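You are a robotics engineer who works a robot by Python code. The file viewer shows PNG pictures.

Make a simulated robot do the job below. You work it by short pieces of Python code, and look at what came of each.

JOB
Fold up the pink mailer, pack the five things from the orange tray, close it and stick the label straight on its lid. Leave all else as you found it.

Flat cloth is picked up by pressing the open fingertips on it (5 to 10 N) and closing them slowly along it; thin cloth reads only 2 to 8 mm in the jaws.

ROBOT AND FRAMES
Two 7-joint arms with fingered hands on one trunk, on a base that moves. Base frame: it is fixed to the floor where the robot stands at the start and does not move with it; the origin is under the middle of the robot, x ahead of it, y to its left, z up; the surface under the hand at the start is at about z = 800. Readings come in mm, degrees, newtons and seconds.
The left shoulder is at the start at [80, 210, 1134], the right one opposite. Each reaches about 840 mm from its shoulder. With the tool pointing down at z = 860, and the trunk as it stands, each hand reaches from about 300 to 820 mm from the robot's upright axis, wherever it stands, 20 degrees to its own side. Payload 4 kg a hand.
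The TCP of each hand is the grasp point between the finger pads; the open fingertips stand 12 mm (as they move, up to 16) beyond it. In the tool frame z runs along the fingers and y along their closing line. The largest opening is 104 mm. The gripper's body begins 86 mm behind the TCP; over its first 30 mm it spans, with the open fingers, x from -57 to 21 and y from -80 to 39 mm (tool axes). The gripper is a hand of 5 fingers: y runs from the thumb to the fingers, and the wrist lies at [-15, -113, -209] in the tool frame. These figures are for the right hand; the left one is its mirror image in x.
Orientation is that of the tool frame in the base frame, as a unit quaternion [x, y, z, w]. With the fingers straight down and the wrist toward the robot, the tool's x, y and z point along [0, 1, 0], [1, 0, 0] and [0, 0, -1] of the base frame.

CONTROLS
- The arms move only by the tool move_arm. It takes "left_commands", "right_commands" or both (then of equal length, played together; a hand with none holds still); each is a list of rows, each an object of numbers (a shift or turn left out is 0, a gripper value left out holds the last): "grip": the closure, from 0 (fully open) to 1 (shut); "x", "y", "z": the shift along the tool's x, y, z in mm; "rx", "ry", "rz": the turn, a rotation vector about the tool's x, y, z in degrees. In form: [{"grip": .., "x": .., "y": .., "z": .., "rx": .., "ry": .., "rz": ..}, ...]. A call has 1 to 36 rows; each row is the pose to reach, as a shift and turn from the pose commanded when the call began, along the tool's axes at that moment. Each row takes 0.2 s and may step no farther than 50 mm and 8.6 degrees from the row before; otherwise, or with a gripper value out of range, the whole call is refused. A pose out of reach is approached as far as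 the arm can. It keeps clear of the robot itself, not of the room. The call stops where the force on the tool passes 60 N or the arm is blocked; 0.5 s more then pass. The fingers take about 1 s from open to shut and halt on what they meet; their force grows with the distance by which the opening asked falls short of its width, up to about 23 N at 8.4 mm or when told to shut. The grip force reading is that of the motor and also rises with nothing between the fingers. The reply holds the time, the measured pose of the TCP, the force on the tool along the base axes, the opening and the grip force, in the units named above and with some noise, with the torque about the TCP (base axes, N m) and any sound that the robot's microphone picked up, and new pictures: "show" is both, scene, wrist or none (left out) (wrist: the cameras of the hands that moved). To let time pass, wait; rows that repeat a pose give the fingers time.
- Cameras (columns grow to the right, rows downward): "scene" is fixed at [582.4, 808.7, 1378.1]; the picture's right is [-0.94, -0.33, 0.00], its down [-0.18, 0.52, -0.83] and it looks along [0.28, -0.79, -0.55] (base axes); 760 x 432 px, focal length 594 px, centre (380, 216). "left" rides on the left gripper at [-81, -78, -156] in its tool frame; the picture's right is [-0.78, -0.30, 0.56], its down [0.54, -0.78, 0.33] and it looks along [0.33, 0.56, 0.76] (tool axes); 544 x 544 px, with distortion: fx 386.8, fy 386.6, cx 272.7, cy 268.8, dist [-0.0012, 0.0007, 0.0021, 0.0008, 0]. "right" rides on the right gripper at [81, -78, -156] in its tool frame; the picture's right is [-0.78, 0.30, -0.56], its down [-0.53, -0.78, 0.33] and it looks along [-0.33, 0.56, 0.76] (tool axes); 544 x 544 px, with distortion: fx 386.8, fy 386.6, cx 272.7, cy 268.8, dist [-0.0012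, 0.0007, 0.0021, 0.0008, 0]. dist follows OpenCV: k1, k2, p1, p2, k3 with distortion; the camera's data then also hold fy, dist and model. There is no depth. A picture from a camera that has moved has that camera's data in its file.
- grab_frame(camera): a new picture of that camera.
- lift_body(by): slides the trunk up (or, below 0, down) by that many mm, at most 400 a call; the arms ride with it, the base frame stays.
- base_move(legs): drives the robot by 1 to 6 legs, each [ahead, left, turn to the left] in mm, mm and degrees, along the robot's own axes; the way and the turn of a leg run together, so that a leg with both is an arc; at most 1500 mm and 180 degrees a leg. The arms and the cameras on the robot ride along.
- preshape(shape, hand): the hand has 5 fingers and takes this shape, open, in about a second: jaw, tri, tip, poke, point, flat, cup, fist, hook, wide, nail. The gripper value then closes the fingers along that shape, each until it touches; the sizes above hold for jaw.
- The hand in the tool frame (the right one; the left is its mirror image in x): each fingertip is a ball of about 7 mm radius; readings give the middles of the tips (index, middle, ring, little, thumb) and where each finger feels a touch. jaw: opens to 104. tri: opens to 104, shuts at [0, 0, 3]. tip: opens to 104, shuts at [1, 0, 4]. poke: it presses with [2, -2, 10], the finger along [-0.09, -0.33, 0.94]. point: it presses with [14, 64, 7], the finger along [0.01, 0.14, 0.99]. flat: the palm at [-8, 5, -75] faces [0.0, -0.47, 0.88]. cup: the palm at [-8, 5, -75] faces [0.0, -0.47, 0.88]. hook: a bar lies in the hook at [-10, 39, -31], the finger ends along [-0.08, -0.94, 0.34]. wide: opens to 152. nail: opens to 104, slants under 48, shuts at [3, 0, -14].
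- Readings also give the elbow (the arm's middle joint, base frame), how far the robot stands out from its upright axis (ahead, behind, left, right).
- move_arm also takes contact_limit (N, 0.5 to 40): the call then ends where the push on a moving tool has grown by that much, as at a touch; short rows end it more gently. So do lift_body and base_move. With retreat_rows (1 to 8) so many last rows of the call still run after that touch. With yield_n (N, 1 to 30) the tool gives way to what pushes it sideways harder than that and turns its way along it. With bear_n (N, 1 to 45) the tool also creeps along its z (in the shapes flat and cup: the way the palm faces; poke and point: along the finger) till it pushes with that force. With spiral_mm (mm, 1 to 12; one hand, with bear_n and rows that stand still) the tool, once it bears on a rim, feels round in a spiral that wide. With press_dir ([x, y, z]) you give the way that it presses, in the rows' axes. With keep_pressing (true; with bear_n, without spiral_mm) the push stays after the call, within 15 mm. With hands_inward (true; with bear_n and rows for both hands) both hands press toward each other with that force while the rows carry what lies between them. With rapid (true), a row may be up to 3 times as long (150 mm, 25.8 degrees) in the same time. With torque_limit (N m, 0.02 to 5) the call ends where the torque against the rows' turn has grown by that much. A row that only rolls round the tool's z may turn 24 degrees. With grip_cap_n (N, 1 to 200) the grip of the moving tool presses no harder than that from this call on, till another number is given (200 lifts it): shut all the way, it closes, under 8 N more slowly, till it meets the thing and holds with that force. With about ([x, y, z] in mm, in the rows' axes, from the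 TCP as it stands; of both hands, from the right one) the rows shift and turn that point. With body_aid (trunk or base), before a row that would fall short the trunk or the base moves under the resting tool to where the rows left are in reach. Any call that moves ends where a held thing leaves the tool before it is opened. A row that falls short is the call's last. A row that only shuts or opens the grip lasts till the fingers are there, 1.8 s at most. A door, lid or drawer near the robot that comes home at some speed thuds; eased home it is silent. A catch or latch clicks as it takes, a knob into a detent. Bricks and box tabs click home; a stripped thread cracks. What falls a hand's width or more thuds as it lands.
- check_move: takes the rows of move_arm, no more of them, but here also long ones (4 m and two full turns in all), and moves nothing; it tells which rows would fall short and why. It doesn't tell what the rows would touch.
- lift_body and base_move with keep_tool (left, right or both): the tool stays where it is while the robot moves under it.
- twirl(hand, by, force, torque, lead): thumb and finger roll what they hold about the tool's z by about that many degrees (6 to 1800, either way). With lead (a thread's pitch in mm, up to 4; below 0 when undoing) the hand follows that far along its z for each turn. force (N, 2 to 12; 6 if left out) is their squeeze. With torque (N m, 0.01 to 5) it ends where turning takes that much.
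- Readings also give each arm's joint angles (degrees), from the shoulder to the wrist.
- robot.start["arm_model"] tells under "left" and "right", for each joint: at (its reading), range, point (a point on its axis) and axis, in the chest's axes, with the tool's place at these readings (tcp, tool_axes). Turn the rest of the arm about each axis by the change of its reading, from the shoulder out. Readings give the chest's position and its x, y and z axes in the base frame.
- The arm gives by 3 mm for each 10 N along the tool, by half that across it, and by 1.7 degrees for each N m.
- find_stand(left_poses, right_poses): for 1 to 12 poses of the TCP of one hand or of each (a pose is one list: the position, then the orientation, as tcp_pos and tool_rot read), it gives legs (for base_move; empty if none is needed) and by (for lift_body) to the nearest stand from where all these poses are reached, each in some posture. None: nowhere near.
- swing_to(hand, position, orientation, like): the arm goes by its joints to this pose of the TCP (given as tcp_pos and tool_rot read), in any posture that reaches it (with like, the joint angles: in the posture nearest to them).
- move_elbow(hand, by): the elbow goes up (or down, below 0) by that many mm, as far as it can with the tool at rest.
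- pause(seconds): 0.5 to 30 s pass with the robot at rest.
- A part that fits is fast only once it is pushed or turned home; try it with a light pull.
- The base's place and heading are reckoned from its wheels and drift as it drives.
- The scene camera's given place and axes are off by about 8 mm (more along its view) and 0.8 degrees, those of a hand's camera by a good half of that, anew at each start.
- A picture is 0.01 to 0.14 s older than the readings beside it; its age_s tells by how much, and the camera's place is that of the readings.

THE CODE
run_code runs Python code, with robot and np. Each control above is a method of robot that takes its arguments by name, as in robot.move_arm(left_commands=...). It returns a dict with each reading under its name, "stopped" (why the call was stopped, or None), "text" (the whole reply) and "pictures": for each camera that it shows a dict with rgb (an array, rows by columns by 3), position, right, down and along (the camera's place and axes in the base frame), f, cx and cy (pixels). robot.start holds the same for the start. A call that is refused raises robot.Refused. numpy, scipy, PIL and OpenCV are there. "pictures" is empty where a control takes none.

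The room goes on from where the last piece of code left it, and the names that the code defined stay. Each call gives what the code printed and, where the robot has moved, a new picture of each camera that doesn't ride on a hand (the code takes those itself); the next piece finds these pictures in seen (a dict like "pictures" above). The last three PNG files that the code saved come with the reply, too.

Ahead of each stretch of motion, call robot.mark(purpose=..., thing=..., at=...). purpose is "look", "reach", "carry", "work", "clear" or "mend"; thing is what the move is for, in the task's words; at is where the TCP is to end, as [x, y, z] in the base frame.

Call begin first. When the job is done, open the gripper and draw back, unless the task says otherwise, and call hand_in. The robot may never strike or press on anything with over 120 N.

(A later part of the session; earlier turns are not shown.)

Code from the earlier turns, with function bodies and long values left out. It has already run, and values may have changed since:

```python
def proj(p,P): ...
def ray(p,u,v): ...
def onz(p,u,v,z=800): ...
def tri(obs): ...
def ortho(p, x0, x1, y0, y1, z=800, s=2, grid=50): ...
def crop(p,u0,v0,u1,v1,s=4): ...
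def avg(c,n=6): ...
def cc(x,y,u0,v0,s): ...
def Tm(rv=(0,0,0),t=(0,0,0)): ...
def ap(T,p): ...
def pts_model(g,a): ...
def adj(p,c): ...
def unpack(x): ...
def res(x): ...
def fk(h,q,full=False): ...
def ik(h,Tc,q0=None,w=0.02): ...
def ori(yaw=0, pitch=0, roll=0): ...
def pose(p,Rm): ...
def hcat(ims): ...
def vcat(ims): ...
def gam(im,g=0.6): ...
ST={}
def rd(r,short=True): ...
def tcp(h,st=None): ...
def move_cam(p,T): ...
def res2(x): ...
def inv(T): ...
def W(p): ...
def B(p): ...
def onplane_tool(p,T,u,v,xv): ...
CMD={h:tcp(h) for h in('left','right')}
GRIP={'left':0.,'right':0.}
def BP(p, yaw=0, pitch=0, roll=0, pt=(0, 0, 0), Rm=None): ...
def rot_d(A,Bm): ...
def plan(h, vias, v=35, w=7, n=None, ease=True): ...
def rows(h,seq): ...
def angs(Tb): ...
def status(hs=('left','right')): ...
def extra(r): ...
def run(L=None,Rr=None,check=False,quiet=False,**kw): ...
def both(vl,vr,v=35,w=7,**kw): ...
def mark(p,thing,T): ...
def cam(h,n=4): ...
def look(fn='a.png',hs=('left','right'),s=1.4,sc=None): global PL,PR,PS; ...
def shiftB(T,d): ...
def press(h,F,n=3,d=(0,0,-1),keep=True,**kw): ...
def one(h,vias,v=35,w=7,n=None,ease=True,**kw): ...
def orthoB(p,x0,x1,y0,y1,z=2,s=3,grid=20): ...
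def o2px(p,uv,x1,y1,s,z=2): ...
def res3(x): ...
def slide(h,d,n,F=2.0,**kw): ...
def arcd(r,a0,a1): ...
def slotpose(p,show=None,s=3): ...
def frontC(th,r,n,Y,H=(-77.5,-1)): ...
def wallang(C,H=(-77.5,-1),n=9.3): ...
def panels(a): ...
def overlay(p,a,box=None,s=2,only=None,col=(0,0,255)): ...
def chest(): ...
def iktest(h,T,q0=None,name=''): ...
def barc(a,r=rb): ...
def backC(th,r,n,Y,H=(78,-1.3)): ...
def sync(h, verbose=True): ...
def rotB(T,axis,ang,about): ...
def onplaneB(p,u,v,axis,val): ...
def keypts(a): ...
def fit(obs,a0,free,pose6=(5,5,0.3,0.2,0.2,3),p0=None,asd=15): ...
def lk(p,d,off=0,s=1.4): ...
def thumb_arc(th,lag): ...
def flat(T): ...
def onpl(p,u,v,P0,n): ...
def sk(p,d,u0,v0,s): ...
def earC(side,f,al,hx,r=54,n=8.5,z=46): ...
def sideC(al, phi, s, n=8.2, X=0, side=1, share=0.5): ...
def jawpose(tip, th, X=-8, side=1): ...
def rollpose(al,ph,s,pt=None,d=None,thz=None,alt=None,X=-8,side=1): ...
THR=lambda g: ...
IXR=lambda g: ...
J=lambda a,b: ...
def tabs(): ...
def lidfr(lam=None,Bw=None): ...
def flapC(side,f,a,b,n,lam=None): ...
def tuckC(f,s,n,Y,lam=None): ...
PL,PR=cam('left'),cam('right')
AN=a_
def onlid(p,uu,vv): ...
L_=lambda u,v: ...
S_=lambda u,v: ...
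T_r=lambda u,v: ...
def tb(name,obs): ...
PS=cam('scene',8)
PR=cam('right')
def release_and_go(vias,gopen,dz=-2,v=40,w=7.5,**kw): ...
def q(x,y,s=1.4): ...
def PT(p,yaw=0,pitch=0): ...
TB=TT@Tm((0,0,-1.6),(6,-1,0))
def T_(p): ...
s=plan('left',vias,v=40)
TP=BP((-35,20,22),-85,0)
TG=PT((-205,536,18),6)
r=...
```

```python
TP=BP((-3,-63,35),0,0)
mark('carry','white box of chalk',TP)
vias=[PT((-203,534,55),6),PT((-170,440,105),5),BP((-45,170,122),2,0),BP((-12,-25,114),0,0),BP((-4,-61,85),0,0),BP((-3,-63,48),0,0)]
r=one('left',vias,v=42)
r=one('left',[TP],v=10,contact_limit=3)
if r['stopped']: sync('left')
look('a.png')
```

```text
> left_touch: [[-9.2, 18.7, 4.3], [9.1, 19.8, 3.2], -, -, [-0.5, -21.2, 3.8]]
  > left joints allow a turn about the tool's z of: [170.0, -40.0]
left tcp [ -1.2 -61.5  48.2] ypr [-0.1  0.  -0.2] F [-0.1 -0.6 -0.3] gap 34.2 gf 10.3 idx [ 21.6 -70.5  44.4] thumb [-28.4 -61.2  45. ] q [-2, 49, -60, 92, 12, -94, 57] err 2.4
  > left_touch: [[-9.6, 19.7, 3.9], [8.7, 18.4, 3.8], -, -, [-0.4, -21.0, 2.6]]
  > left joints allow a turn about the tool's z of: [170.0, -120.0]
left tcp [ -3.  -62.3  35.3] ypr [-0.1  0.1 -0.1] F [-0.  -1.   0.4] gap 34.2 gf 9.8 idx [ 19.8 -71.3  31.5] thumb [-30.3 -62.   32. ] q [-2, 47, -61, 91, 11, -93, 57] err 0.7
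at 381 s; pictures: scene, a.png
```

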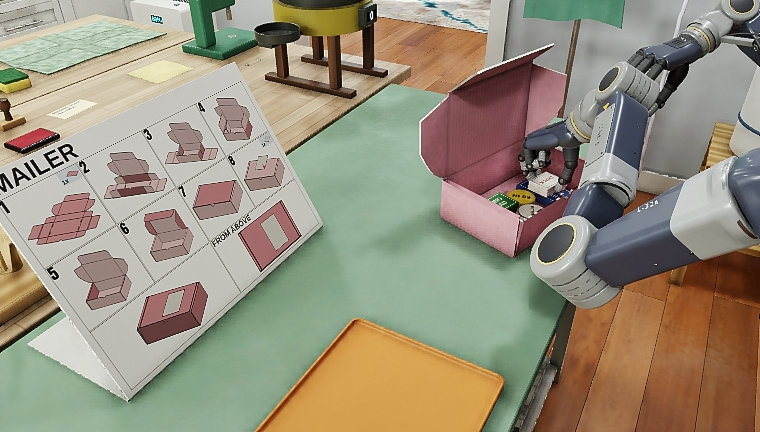

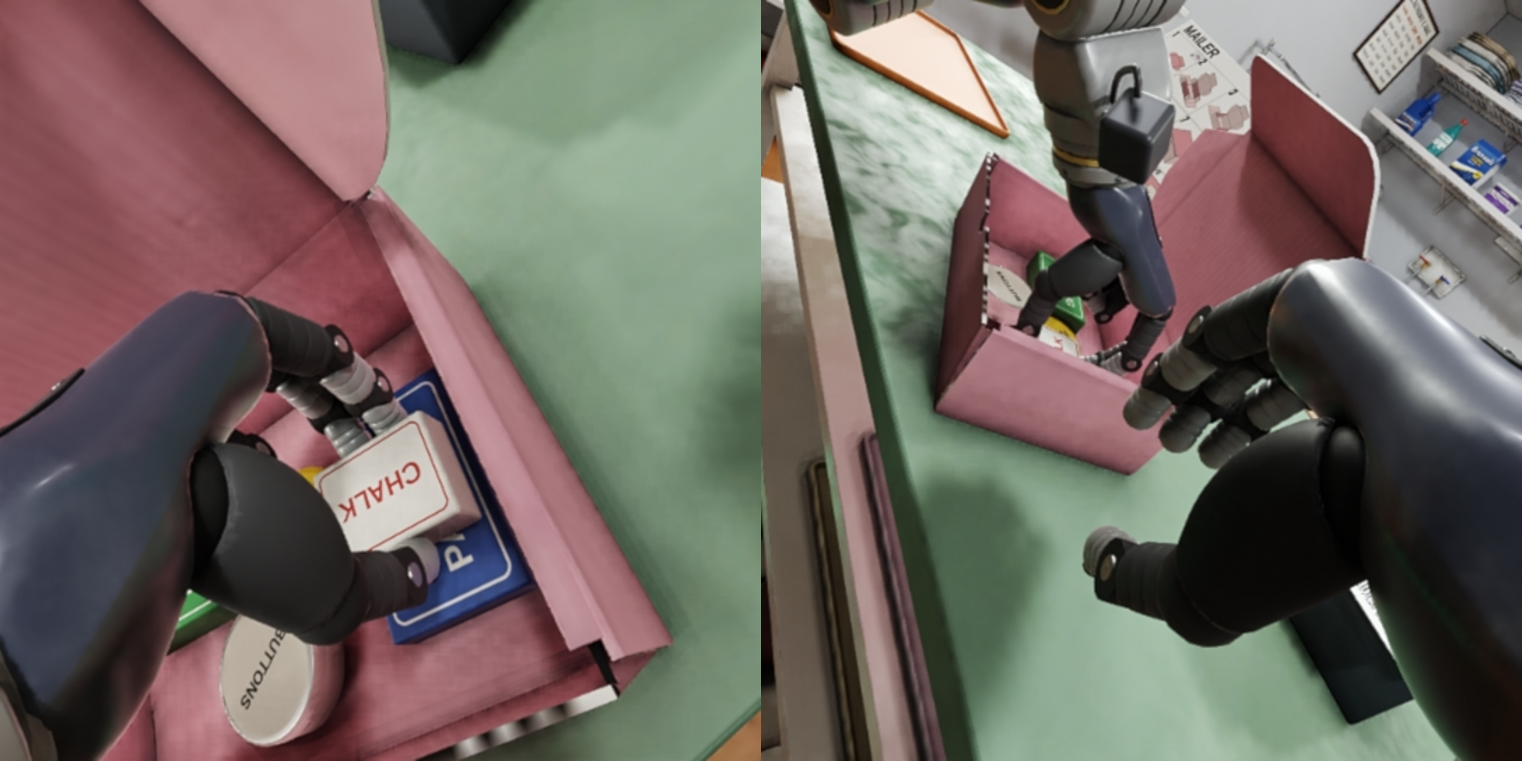

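```python
IXL=np.array([-8.5,7,4.])
def LF(f,a,b,n,lam,yaw=-70,pitch=63): return BP(flapC(1,f,a,b,n,lam),yaw,pitch,0,IXL)
T0=shiftB(CMD['left'],(0,0,-1.5))
viasL=[(BP((-5,-60,80),0,0),0.52),(BP((-18,-20,120),-5,3),0.55),(BP((-35,130,140),-40,30),0.8),(BP((20,215,135),-65,57),1.0),(LF(0,52,98,18,AN['lid']),1.0)]
C0=CMD['left']; g0=GRIP['left']; CMD['left']=T0; GRIP['left']=0.52
sL=[(T0,g0),(T0,0.52),(T0,0.52)]+plan('left',viasL,v=36,w=7.5)
CMD['left']=C0; GRIP['left']=g0
THOLD=BP((-37,-117,56),90,0)
nR=len(sL)-8
sR=[(CMD['right'],GRIP['right'])]*8+plan('right',[(BP((-42,-150,122),86,6),0.7),(BP((-37,-118,92),90,0),0.7)],n=nR)
print(len(sL))
r=run(sL,sR,check=True)
for f_,a_,b_,n_,l_ in [(0,52,47,11,-2),(55,54,43,9,2),(100,56,41,8.5,0)]: iktest('left',LF(f_,a_,b_,n_,l_),name=str(f_))
```

```text
21
CHECK 21 every row is in reach
left fingertips at the last pose, as now bent (base frame): [[820.0, 26.0, 942.0], [837.0, 23.0, 942.0], [865.0, 95.0, 949.0], [877.0, 97.0, 950.0], [832.0, 48.0, 898.0]]
right fingertips at the last pose, as now bent (base frame): [[551.0, -161.0, 890.0], [566.0, -170.0, 890.0], [580.0, -176.0, 894.0], [595.0, -182.0, 907.0], [532.0, -209.0, 892.0]]
0 [ 16.  51.   9.  34.  92. -99. -94.] err 0.1 elbow [-234.  250.  127.] wrist [ 29. 395. 117.]
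55 [ 17.  39.   5.  53.  97. -98. -86.] err 0.0 elbow [-278.  237.   87.] wrist [-16. 380. 118.]
100 [ 15.  34.   2.  61.  99. -94. -84.] err 0.0 elbow [-295.  225.   74.] wrist [-25. 349. 121.]
at 381 s; pictures: scene
```

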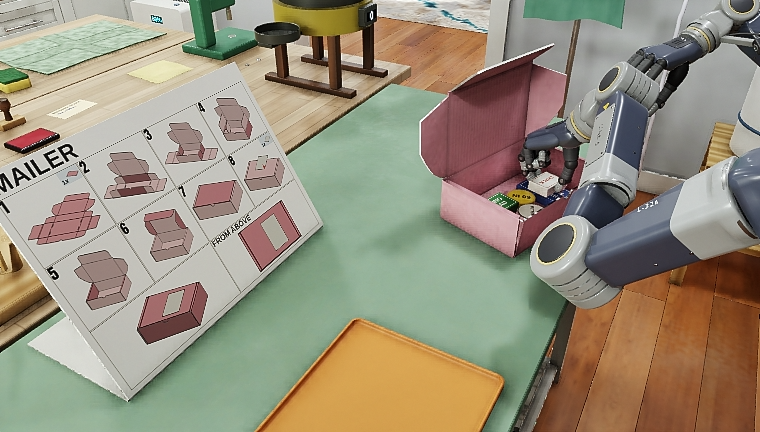

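```python
viasL[-1]=(LF(0,52,86,18,AN['lid']),1.0); viasL[-2]=(BP((20,205,135),-65,57),1.0)
C0=CMD['left']; g0=GRIP['left']; CMD['left']=T0; GRIP['left']=0.52
sL=[(T0,g0),(T0,0.52),(T0,0.52)]+plan('left',viasL,v=36,w=7.5)
CMD['left']=C0; GRIP['left']=g0
sR=[(CMD['right'],GRIP['right'])]*9+plan('right',[(BP((-42,-150,122),86,6),0.7),(BP((-37,-118,92),90,0),0.7)],n=len(sL)-9)
mark('reach','left flap of the mailer lid',viasL[-1][0])
r=run(sL,sR,grip_cap_n=200)
print(B(ST['left_elbow']),B(ST['right_elbow']),ST['left_fingertips'])
look('a.png')
```

```text
> left joints allow a turn about the tool's z of: [10.0, -230.0]
  > right joints allow a turn about the tool's z of: [180.0, -150.0]
left tcp [104.7 206.7 119.6] ypr [-70.   63.2   0.2] F [-0.3 -0.1  0.8] gap 0.0 gf 22.6 idx [ 96.1 202.9 116. ] thumb [105.2 205.3 129.7] q [28, 60, -35, 20, 130, -96, -103] err 2.7
right tcp [ -37.  -117.2   90.6] ypr [89.8  0.1  0. ] F [ 0.3  0.1 -0.5] gap 31.3 gf 0.1 idx [-42.2 -94.2  86.7] thumb [ -37.9 -141.    87.9] q [52, 64, -73, 100, 90, -81, -40] err 1.6
[-238.9  323.6  166.8] [-199.  -449.   193.8] [[-9.4, -2.9, 2.2], [9.5, -7.3, -1.3], [24.5, -5.3, -64.8], [36.4, -5.5, -70.6], [0.0, 9.7, -3.2]]
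at 387 s; pictures: scene, a.png
```

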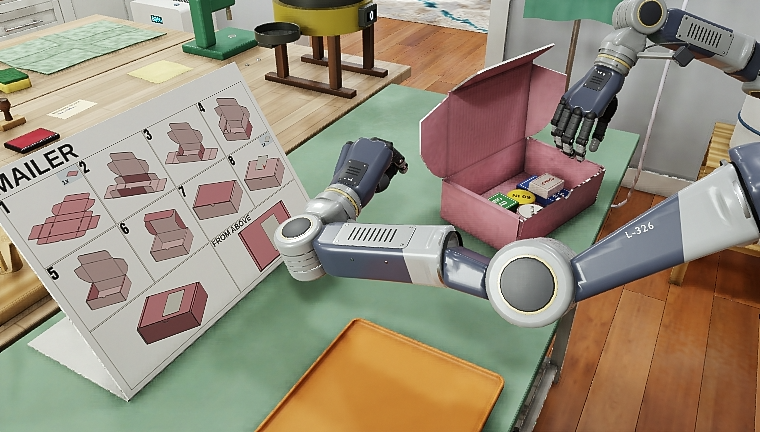

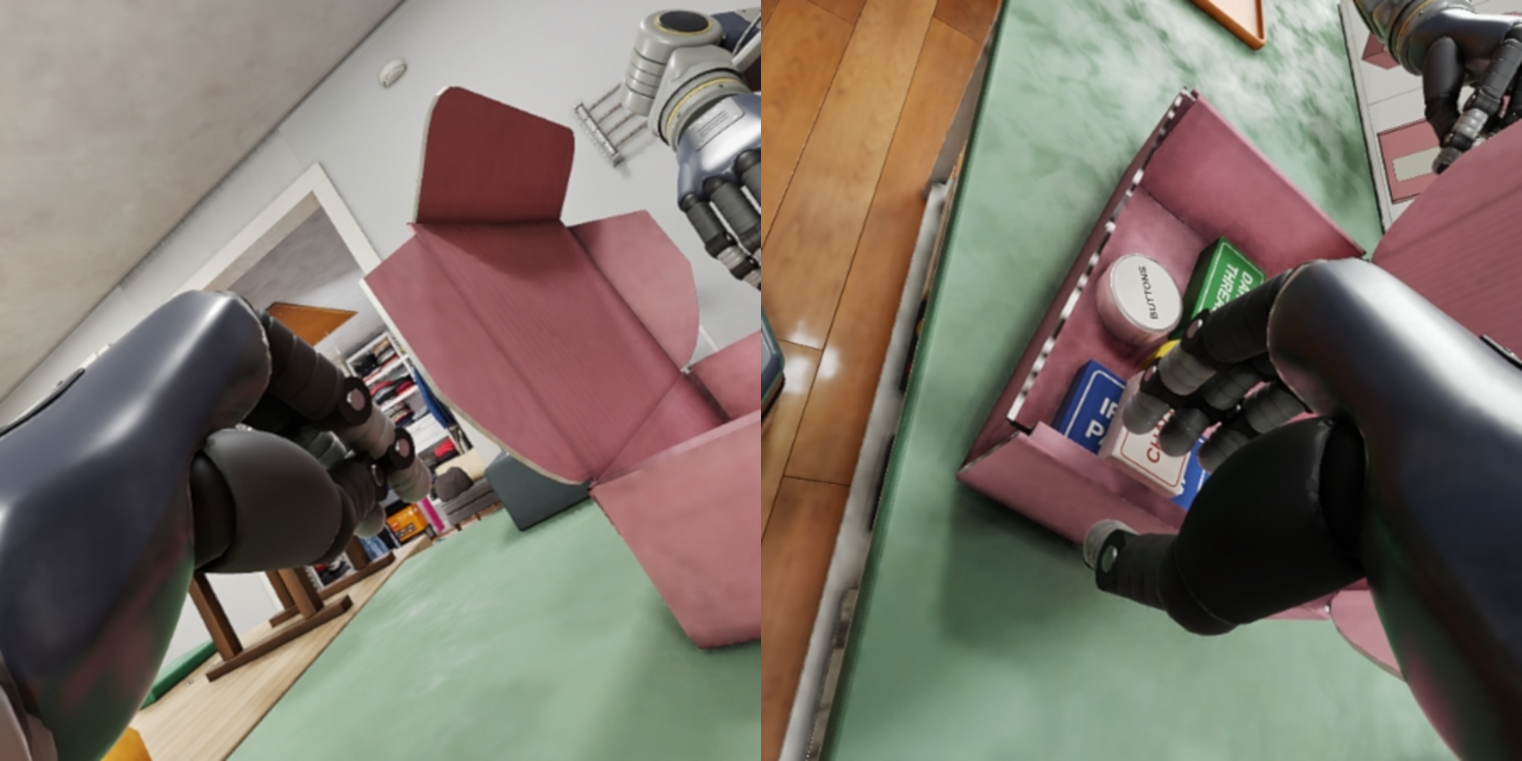

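```python
hcat([overlay(PL,AN,(230,40,544,480),2),overlay(PR,AN,(110,40,544,480),2)]).save('b.png')
```

```text
at 387 s; pictures: b.png
```

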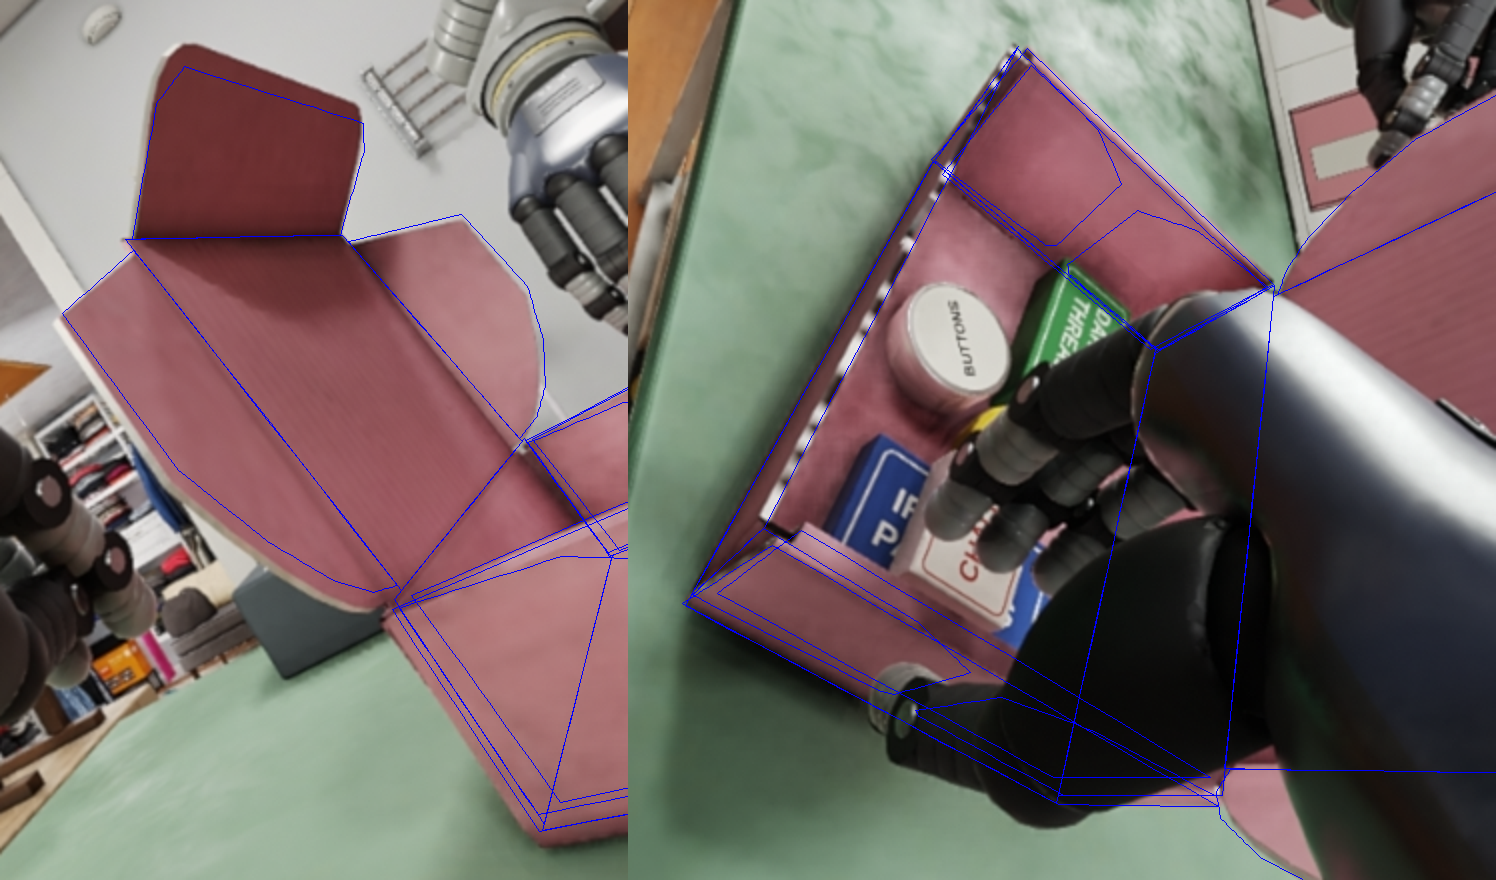

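```python
IXL=np.array([-8.5,13,4.])
mark('reach','right wall of the mailer, to hold it',THOLD)
TL=LF(0,52,86,19,AN['lid'])
r=run(plan('left',[(TL,0.88)],n=4),plan('right',[(THOLD,0.8)],n=4),contact_limit=6)
if not r['stopped']:
    r=run(None,[(THOLD,1.0)]*2)
print(ST['left_fingertips'])
```

```text
> left joints allow a turn about the tool's z of: [0.0, -230.0]
  > right joints allow a turn about the tool's z of: [110.0, -150.0]
left tcp [105.4 207.4 115.2] ypr [-70.1  63.2   0.1] F [0.7 0.2 0.2] gap 4.5 gf 0.0 idx [ 97.6 204.4 116.2] thumb [105.5 207.4 126.7] q [28, 60, -35, 18, 130, -97, -104] err 1.2
right tcp [ -37.1 -116.3   56.6] ypr [89.8  0.1  0. ] F [-0.3  0.7  0.1] gap 21.0 gf 0.1 idx [-42.9 -98.4  52.1] thumb [ -37.8 -134.2   54.3] q [53, 60, -77, 99, 86, -79, -44] err 0.9
  > left_mean force: [0.0, -0.22, 0.04]
  > right_mean force: [0.29, 0.47, 0.09]
  > right_touch: [[4.7, 5.3, 2.6], [-11.0, 3.9, 3.0], [-27.8, 4.1, 1.2], [-42.6, 3.9, -12.4], [1.6, -5.0, 2.2]]
  > right joints allow a turn about the tool's z of: [110.0, -150.0]
right tcp [ -37.2 -116.4   56.3] ypr [90.1 -0.   0. ] F [-0.9  0.5 -0.2] gap 6.8 gf 23.1 idx [ -41.7 -107.    53.7] thumb [ -36.4 -126.2   53.8] q [53, 60, -77, 99, 86, -79, -44] err 0.7
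[[-8.3, 1.0, -0.3], [10.7, -5.3, -4.6], [24.5, -7.4, -55.8], [37.7, -8.9, -62.2], [-0.1, 8.9, -4.3]]
at 391 s; pictures: scene
```

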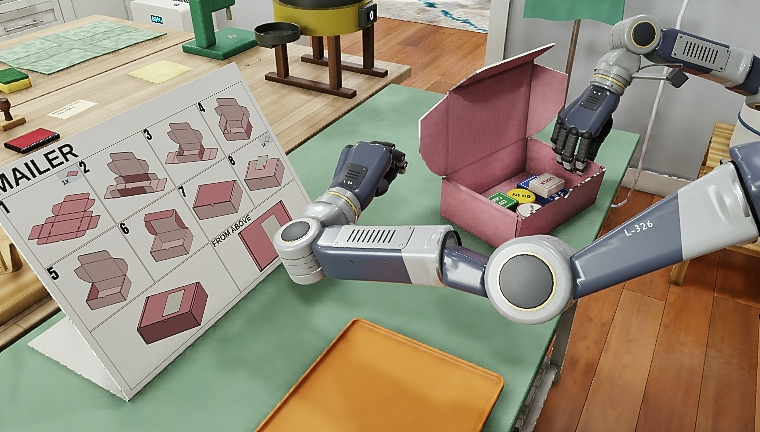

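```python
mark('mend','left hand: free the crossed thumb',CMD['left'])
r=rd(robot.preshape(shape='jaw',hand='left')); GRIP['left']=0.0
print(ST['left_fingertips']); status()
```

```text
[[-6.2, 54.9, 3.8], [11.6, 55.0, 5.2], [27.6, 53.1, 2.5], [44.2, 49.1, -14.7], [0.9, -57.2, 1.9]]
left tcp [105.5 207.4 115.1] ypr [-70.1  63.2   0.1] F [ 0.6 -0.  -0.6] gap 96.2 gf 0.0 idx [109.2 178.8 162.4] thumb [ 98.1 230.4  63.2] q [28, 60, -35, 18, 130, -97, -104] err 1.2
right tcp [ -37.1 -116.3   56.2] ypr [90.1 -0.   0.1] F [-0.1 -0.   0.5] gap 6.5 gf 23.0 idx [ -41.3 -106.2   53.3] thumb [ -38.3 -125.    53.8] q [53, 60, -77, 99, 86, -79, -44] err 0.7
at 393 s; pictures: scene
```

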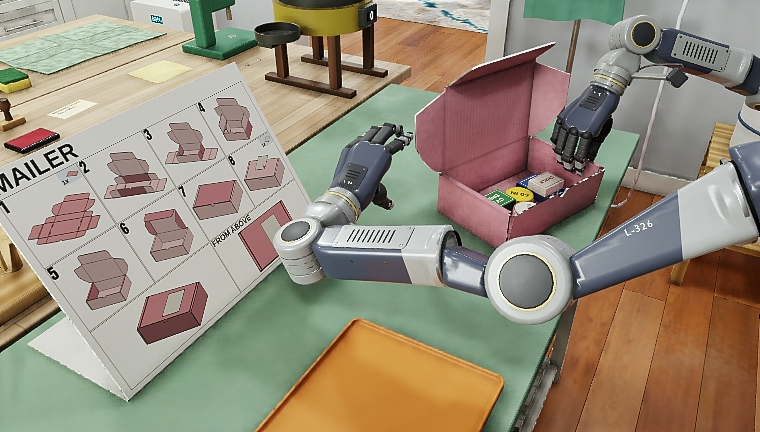

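```python
look('a.png')
hcat([overlay(PS,AN,(380,30,630,270),3),overlay(PL,AN,(230,40,544,480),2)]).save('b.png')
print(r['text'][:1800])
```

```text
time: 392.4
left_tcp_pos: [825.5, 30.0, 917.2]
left_tool_rot: [0.849, -0.066, -0.04, 0.522]
left_force: [0.5, -0.3, -0.6]
left_ft_torque: [0.0, 0.01, -0.01]
left_finger_gap: 96.2
left_grasp_force: 0.0
left_shape: jaw
left_fingertips: [[-6.2, 54.9, 3.8], [11.6, 55.0, 5.2], [27.6, 53.1, 2.5], [44.2, 49.1, -14.7], [0.9, -57.2, 1.9]]
left_joint angles: [27.5, 60.4, -35.1, 17.9, 129.8, -97.3, -103.8]
left_elbow: [582.8, 296.9, 972.1]
right_tcp_pos: [544.7, -185.1, 858.3]
right_tool_rot: [0.248, 0.969, 0.0, -0.001]
right_force: [-0.1, 0.0, 0.5]
right_ft_torque: [0.0, 0.06, 0.09]
right_finger_gap: 6.5
right_grasp_force: 23.0
right_shape: jaw
right_fingertips: [[4.2, 10.1, 2.9], [-10.0, 9.4, 2.8], [-26.9, 7.2, -0.1], [-43.0, 7.0, -11.9], [1.2, -8.7, 2.4]]
right_touch: [[4.0, 5.0, 3.2], [-9.7, 4.4, 3.0], [-27.1, 2.4, -0.4], [-43.2, 1.8, -11.5], [-0.2, -4.7, 2.0]]
right_joint angles: [53.3, 59.5, -76.7, 98.7, 86.2, -78.7, -43.7]
right_elbow: [232.1, -387.7, 976.2]
trunk travel left (down, up): [-509.0, 331.0]
robot x, y, heading: [181.5, 86.0, -20.9]
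stands out: [675.0, 270.0, 460.0, 504.0]
chest position: [184.8, 85.6, 1132.9]
chest axes: [[0.9332, -0.3593, -0.003], [0.3593, 0.9332, -0.0001], [0.0028, -0.001, 1.0]]
at 396 s; pictures: a.png, b.png
```

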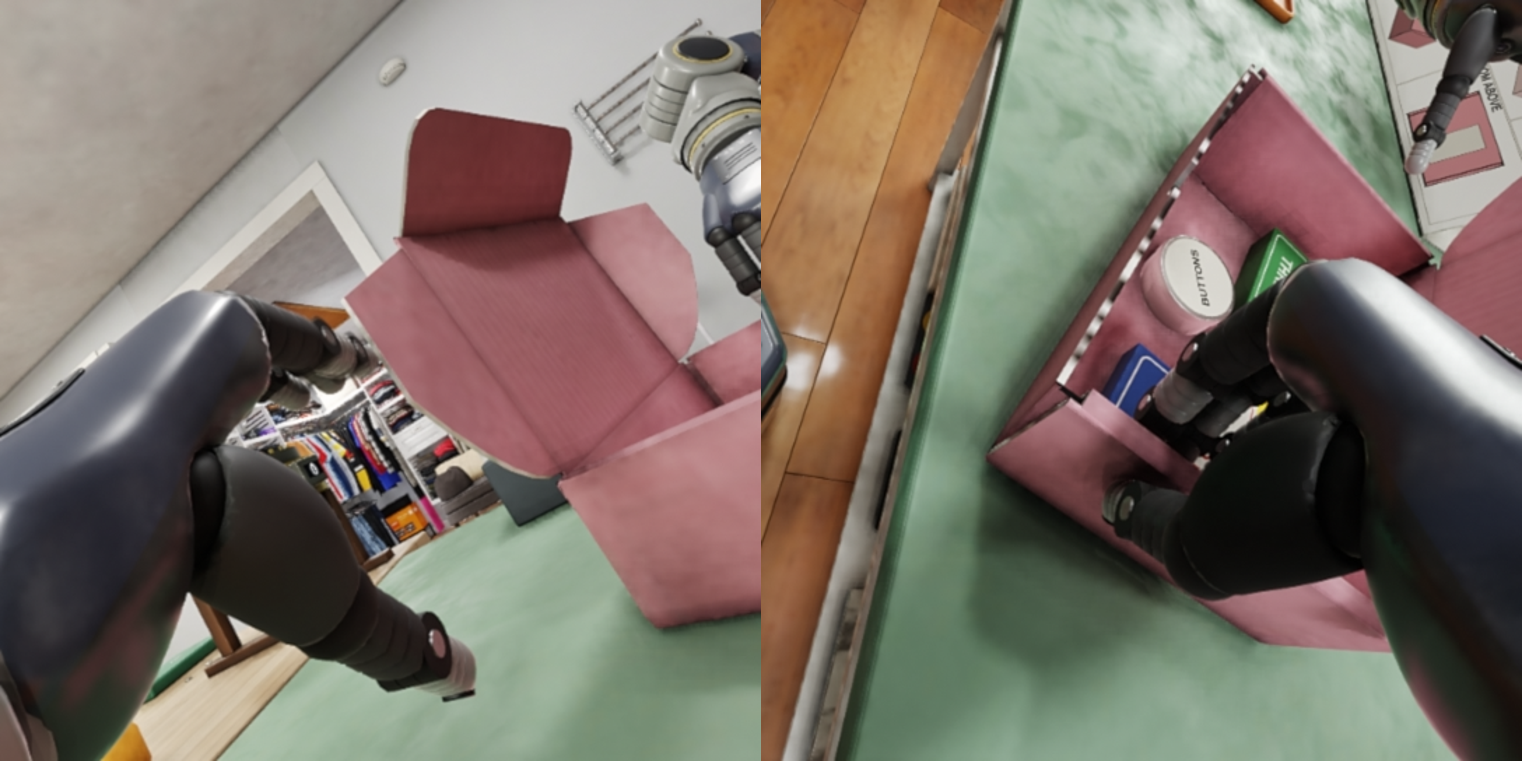

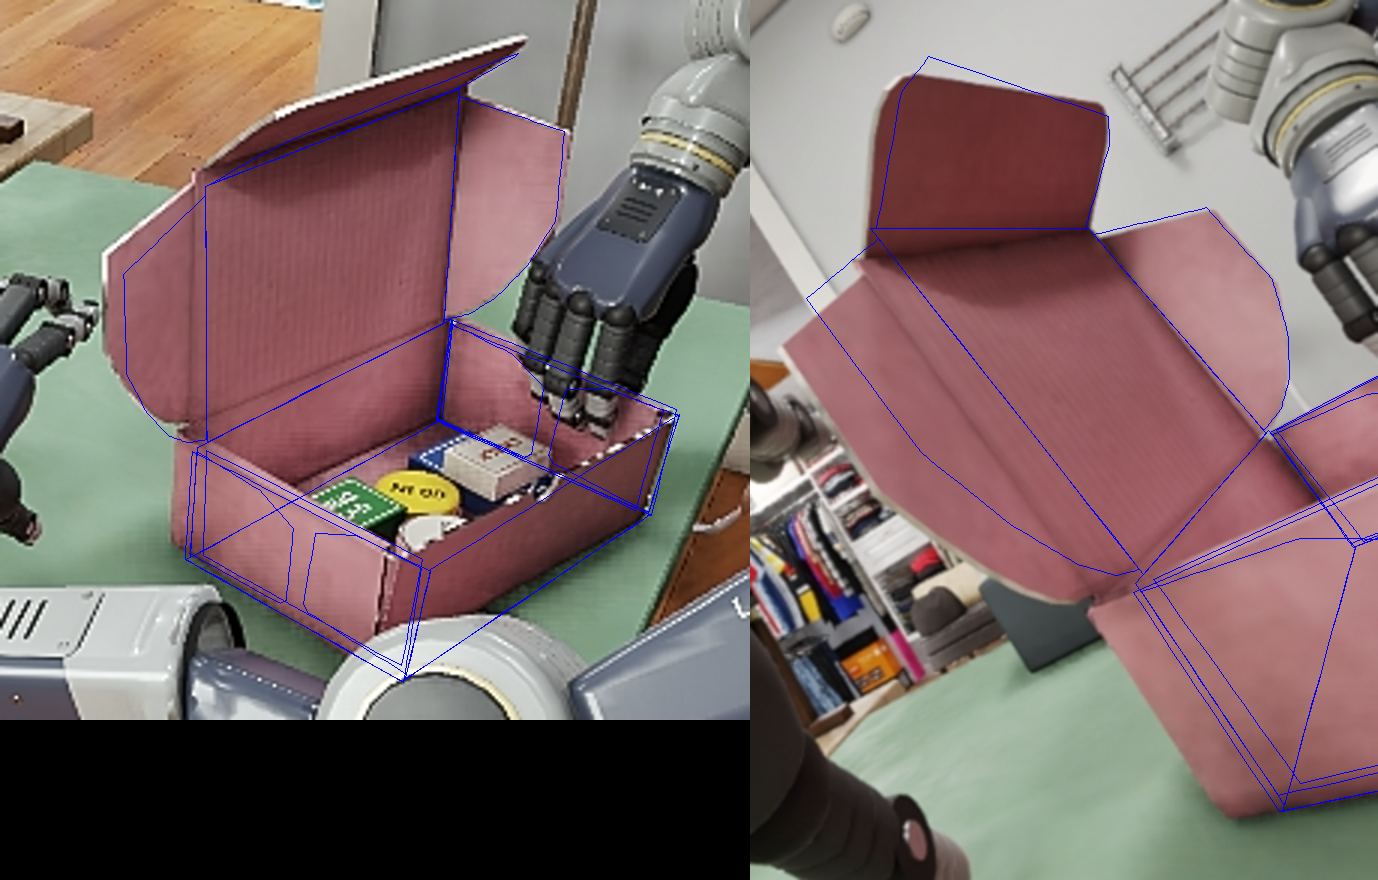

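```python
obs=lk(PL,{'lid1L':(397,240),'d1L':(345,298),'outLB':(558,483),'baseLB':(660,628),'lid0R':(682,362),'lid1R':(567,222),'d1R':(648,204)})+lk(PR,{'outLF':(1266,70),'outLB':(1440,252),'baseRF':(989,457),'outRF':(1068,400),'baseRB':(1258,641)},761)+sk(PS,{'outLB':(175,440),'baseLB':(172,542),'outLF':(384,550),'lid1L':(193,172),'lid1R':(466,88),'d1L':(105,254)},380,30,3)
D,a=fit(obs,AN,['lid','dL','dR'],pose6=(15,15,5,4,4,8))
TB_save=TB; TB=TB@D
hcat([overlay(PS,a,(380,30,630,270),3),overlay(PL,a,(230,40,544,480),2)]).save('b.png')
overlay(PR,a,(110,20,544,480),2).save('a.png')
TB=TB_save
```

```text
pose [10.4 -1.7 -2.3  0.7  0.2 -4.6] angles {'lid': -4.5, 'dL': 0.6, 'dR': 45.1} res px [1.2 1.  2.9 7.  3.1 1.9 0.5 1.  5.5 6.9 1.3 6.8 2.  1.2 1.7 0.4 0.8 0.1]
at 396 s; pictures: b.png, a.png
```

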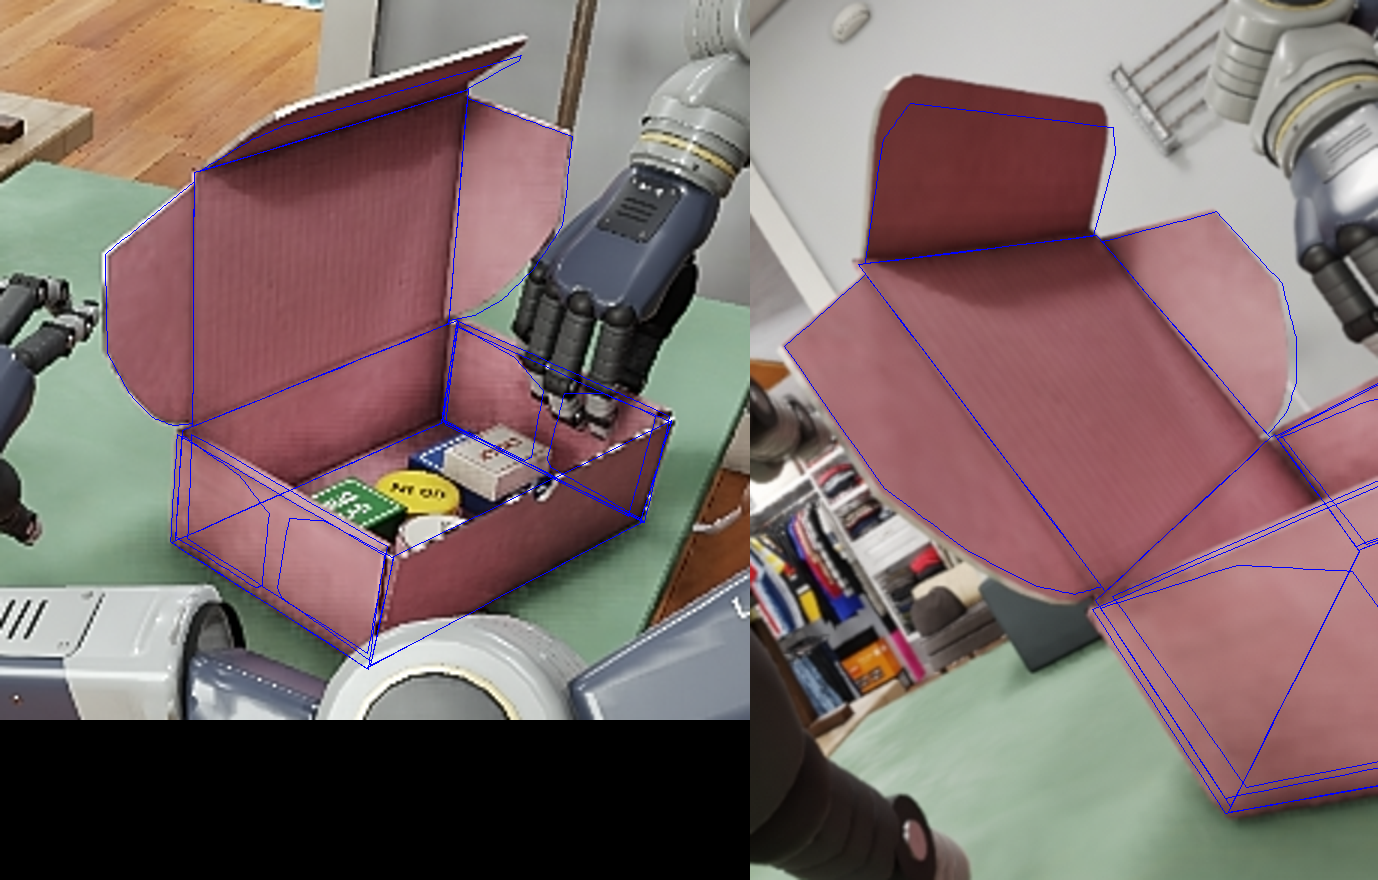

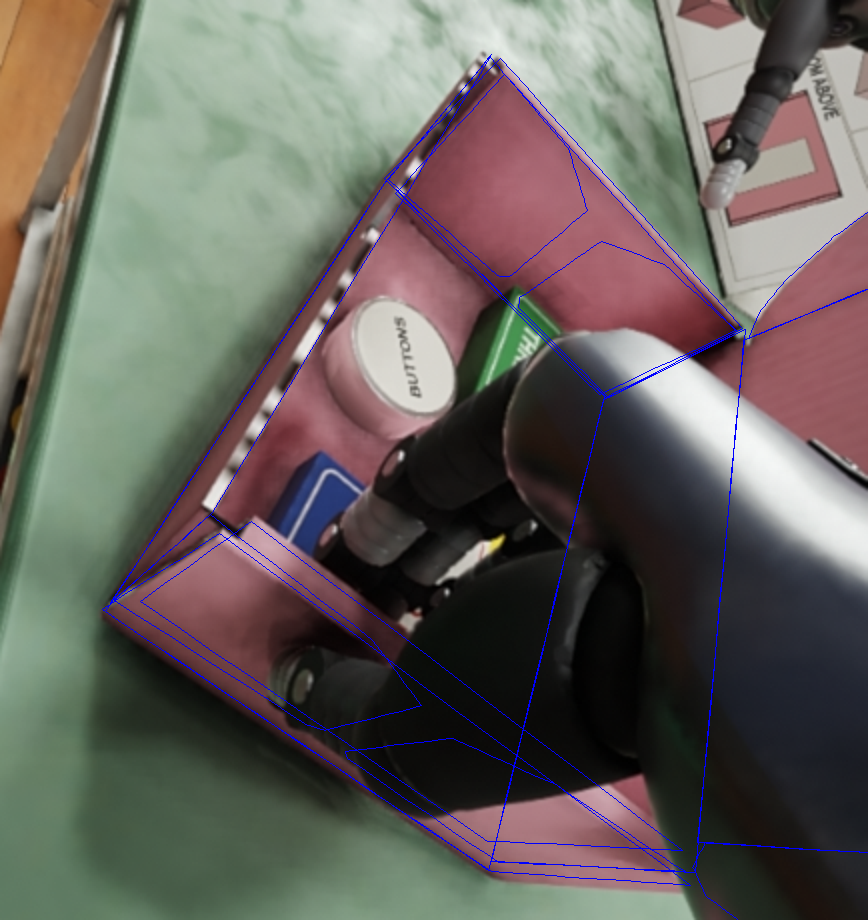

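```python
TR=rotB(CMD['right'],(0,0,1),6,B(CMD['right'][:3,3]))
mark('work','mailer: turn it back and hold it down',TR)
r=run(plan('left',[(CMD['left'],1.0)],n=5,ease=False),plan('right',[TR],n=5))
r=press('right',16)
look('a.png')
hcat([overlay(PS,AN,(380,30,630,270),3),overlay(PL,AN,(230,40,544,480),2)]).save('b.png')
print(ST['left_fingertips'])
```

```text
> right_touch: [[8.0, 6.9, 4.0], [-9.1, 4.5, 2.9], [-26.4, 0.9, -0.3], -, [0.4, -4.1, 1.8]]
  > left joints allow a turn about the tool's z of: [0.0, -230.0]
  > right joints allow a turn about the tool's z of: [120.0, -140.0]
left tcp [105.5 207.4 115.1] ypr [-70.1  63.2   0.1] F [-0.5 -0.8 -0.1] gap 36.3 gf 0.0 idx [105.2 191.7 135.3] thumb [102.2 216.3  90.9] q [28, 60, -35, 18, 130, -97, -104] err 1.1
right tcp [ -37.1 -116.5   57.1] ypr [95.6 -0.1  0.3] F [-0.4 -0.  -0.3] gap 5.4 gf 23.4 idx [ -46.7 -107.5   53.5] thumb [ -38.2 -125.8   55.2] q [51, 60, -76, 96, 89, -81, -50] err 1.2
  > left_mean force: [-0.05, 0.22, 0.35]
  > right_mean force: [-0.44, -1.14, 12.92]
  > right_still pressing with: 16
  > right_touch: [[5.5, 5.7, 2.2], [-10.5, 3.8, 2.6], [-27.1, 0.3, -0.4], -, [-0.1, -3.9, 1.9]]
  > right joints allow a turn about the tool's z of: [120.0, -140.0]
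right tcp [ -36.9 -114.7   55.3] ypr [95.5  0.2 -0.1] F [ 0.9 -0.8 15.9] gap 6.2 gf 23.3 idx [ -43.5 -105.3   52.7] thumb [ -36.7 -123.6   53. ] q [51, 60, -76, 96, 89, -81, -50] err 0.0
[[-6.7, 6.2, 3.2], [10.7, 4.5, 3.6], [28.1, 5.0, 0.1], [42.8, 8.0, -11.1], [0.3, -10.4, 3.2]]
at 399 s; pictures: scene, a.png, b.png
```

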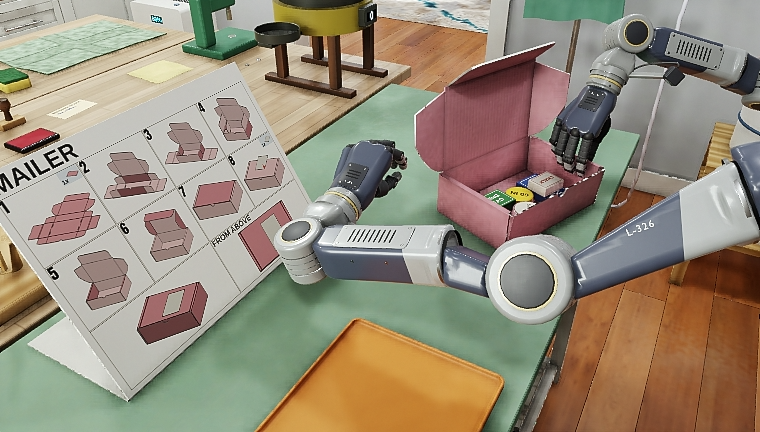

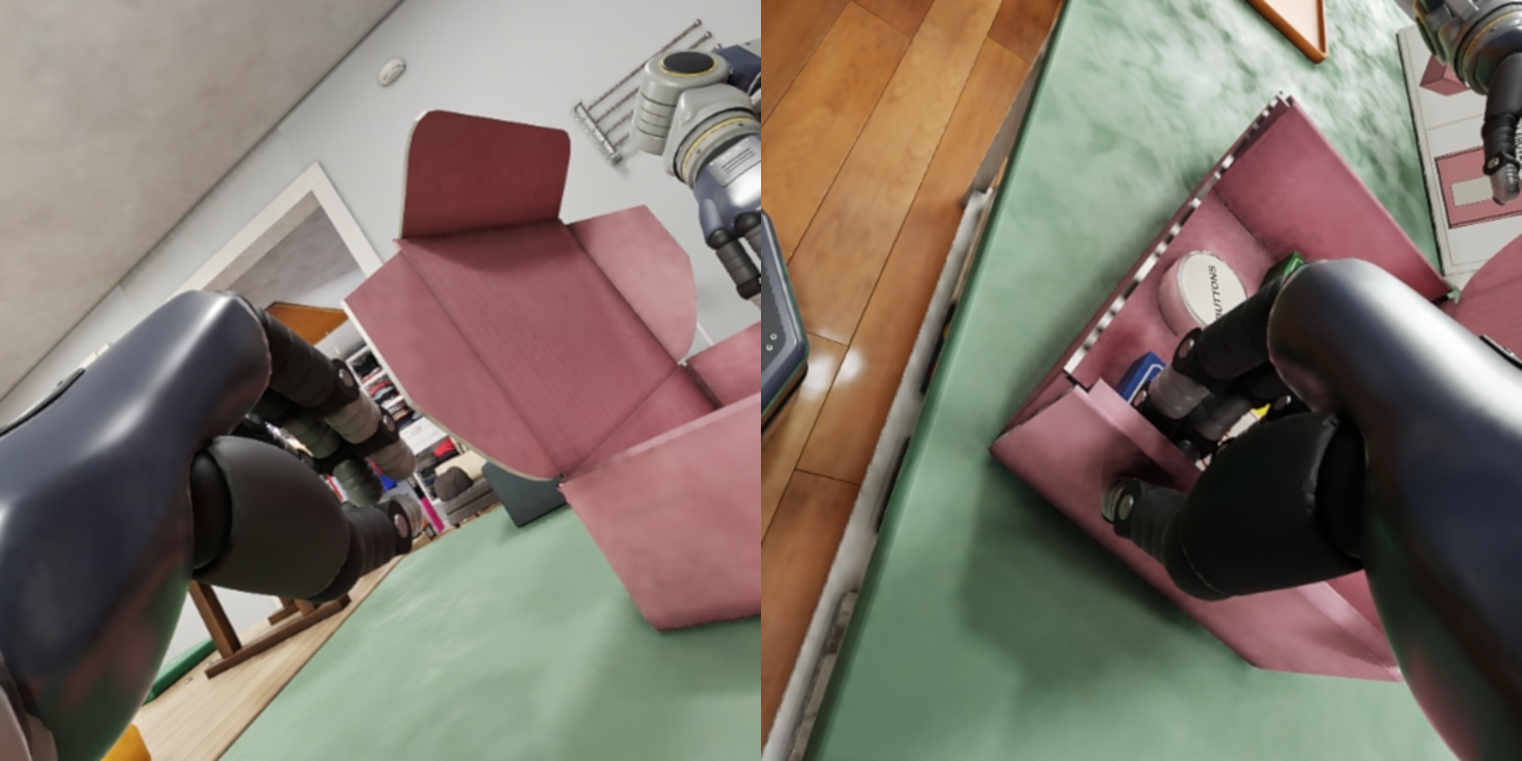

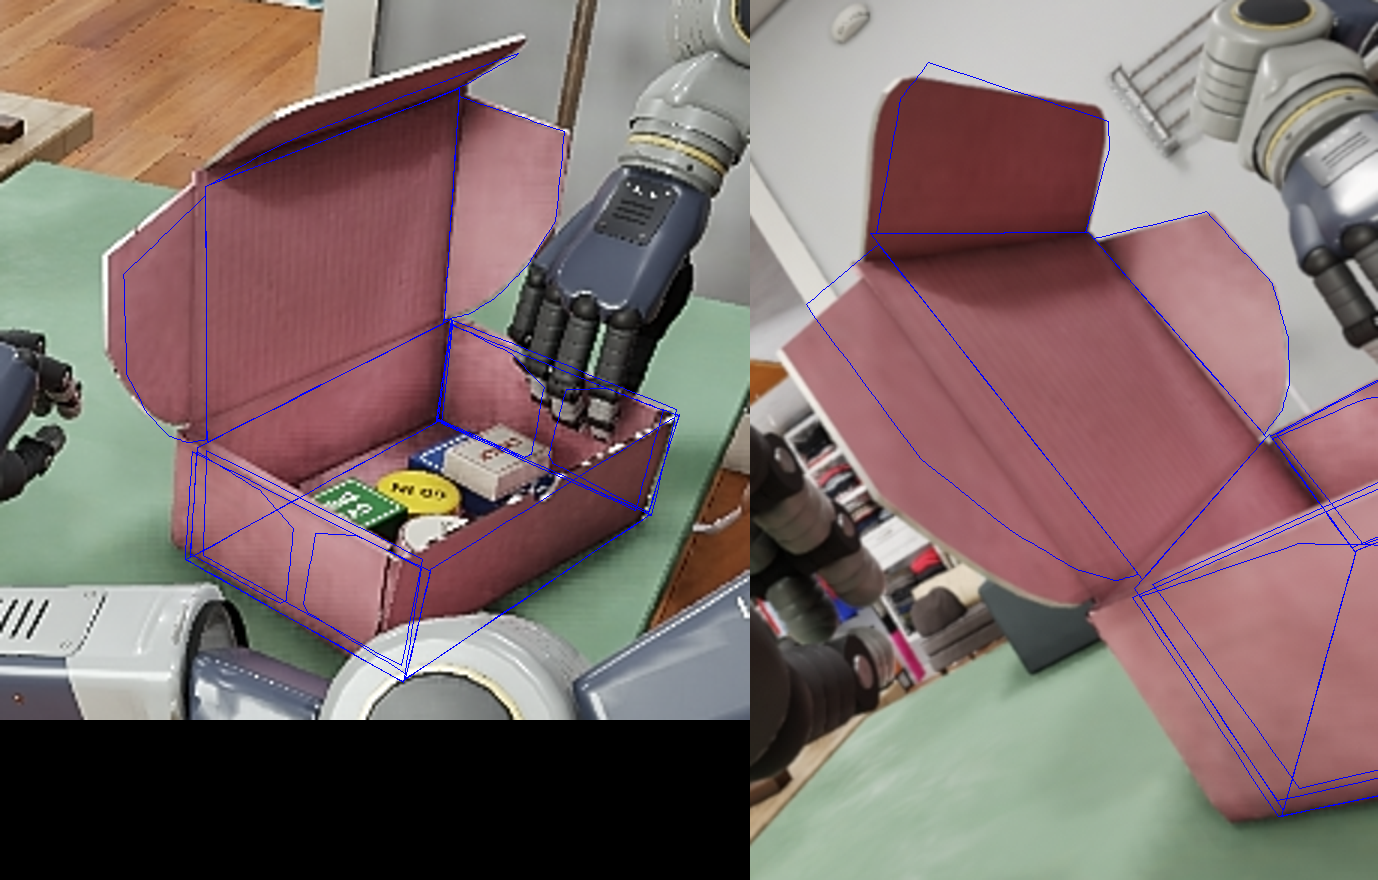

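```python
TB=TB@Tm((0,0,-4.5),(10.4,-1.2,0)); AN['lid']=-4.5; AN['dL']=0.6
IXL=np.array([-6.5,6.5,3.3])
status()
path=[LF(0,54,84,19,-4.5,-63),LF(0,54,49,18,-4.5,-63),LF(0,53,47,11,-2,-64),LF(12,53,45,11,1,-66),LF(32,53,44,10,2,-68),LF(55,54,43,9,1,-70),LF(75,55,42,9,0,-70),LF(100,56,41,8.5,-2,-70)]
for T in path: iktest('left',T)
s=plan('left',path,v=14)
r=run(s,None,check=True)
```

```text
left tcp [ 76.4 214.8 116.3] ypr [-65.5  63.3   0.2] F [ 0.3 -0.6 -0.4] gap 0.0 gf 0.1 idx [ 72.6 206.9 120.4] thumb [ 75.9 216.6 105.6] q [27, 60, -35, 18, 130, -97, -104] err 2.7
right tcp [ -38.2 -116.8   55.3] ypr [100.    0.2  -0.1] F [ 0.9 -0.7 15.9] gap 6.2 gf 23.3 idx [ -45.6 -108.    52.7] thumb [ -37.4 -125.7   53. ] q [51, 60, -76, 96, 89, -81, -50] err 0.0
 [  24.   63.  -34.   15.  130.  -93. -105.] err 0.0 elbow [-256.  294.  178.] wrist [ 10. 421. 118.]
 [  25.   56.  -35.   28.  129.  -86. -101.] err 0.0 elbow [-273.  286.  151.] wrist [  9. 386. 118.]
 [ 26.  55. -35.  31. 129. -87. -99.] err 0.0 elbow [-280.  288.  145.] wrist [  3. 386. 118.]
 [ 27.  54. -36.  32. 129. -88. -98.] err 0.0 elbow [-284.  290.  143.] wrist [ -1. 388. 118.]
 [ 29.  52. -36.  36. 128. -90. -97.] err 0.0 elbow [-295.  291.  135.] wrist [-10. 387. 118.]
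 [ 30.  50. -37.  41. 128. -90. -95.] err 0.0 elbow [-303.  290.  127.] wrist [-16. 378. 119.]
 [ 31.  48. -38.  46. 127. -88. -93.] err 0.0 elbow [-313.  286.  117.] wrist [-23. 366. 120.]
 [ 31.  46. -38.  50. 126. -85. -92.] err 0.0 elbow [-318.  281.  110.] wrist [-25. 348. 123.]
CHECK 13 every row is in reach
left fingertips at the last pose, as now bent (base frame): [[735.0, -36.0, 935.0], [752.0, -38.0, 932.0], [769.0, -39.0, 935.0], [786.0, -34.0, 943.0], [743.0, -29.0, 920.0]]
at 399 s; pictures: scene
```

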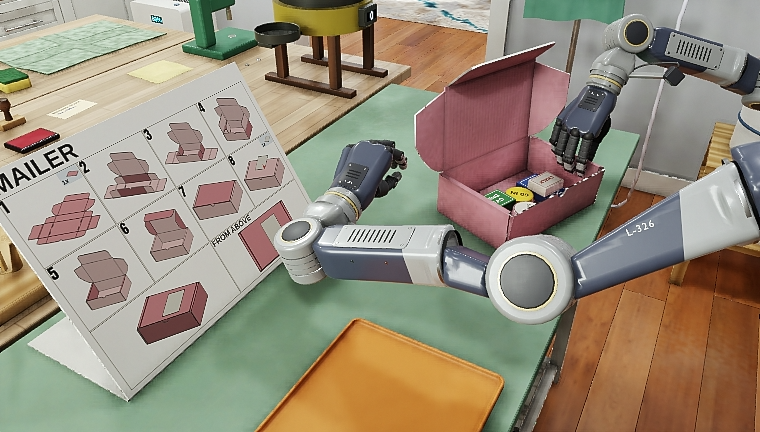

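```python
mark('reach','left flap of the mailer lid',path[1])
r=one('left',[LF(0,54,80,20,-4.5,-63),LF(0,54,49,20,-4.5,-63)],v=20,contact_limit=5)
if r['stopped']: sync('left')
look('a.png',sc=(340,30,630,270,3))
```

```text
> right_still pressing with: 16
  > right_touch: [[5.9, 6.9, 2.7], [-10.9, 4.4, 2.4], [-25.8, 0.8, 0.0], -, [-0.3, -4.1, 2.1]]
  > left joints allow a turn about the tool's z of: [10.0, -70.0]
left tcp [104.7 166.5 124.1] ypr [-63.2  63.3   0.1] F [ 0.7  0.4 -0.2] gap 0.0 gf 22.4 idx [101.7 159.1 125.9] thumb [105.7 167.1 124.6] q [25, 57, -37, 28, 132, -86, -101] err 1.0
at 402 s; pictures: scene, a.png, s.png
```

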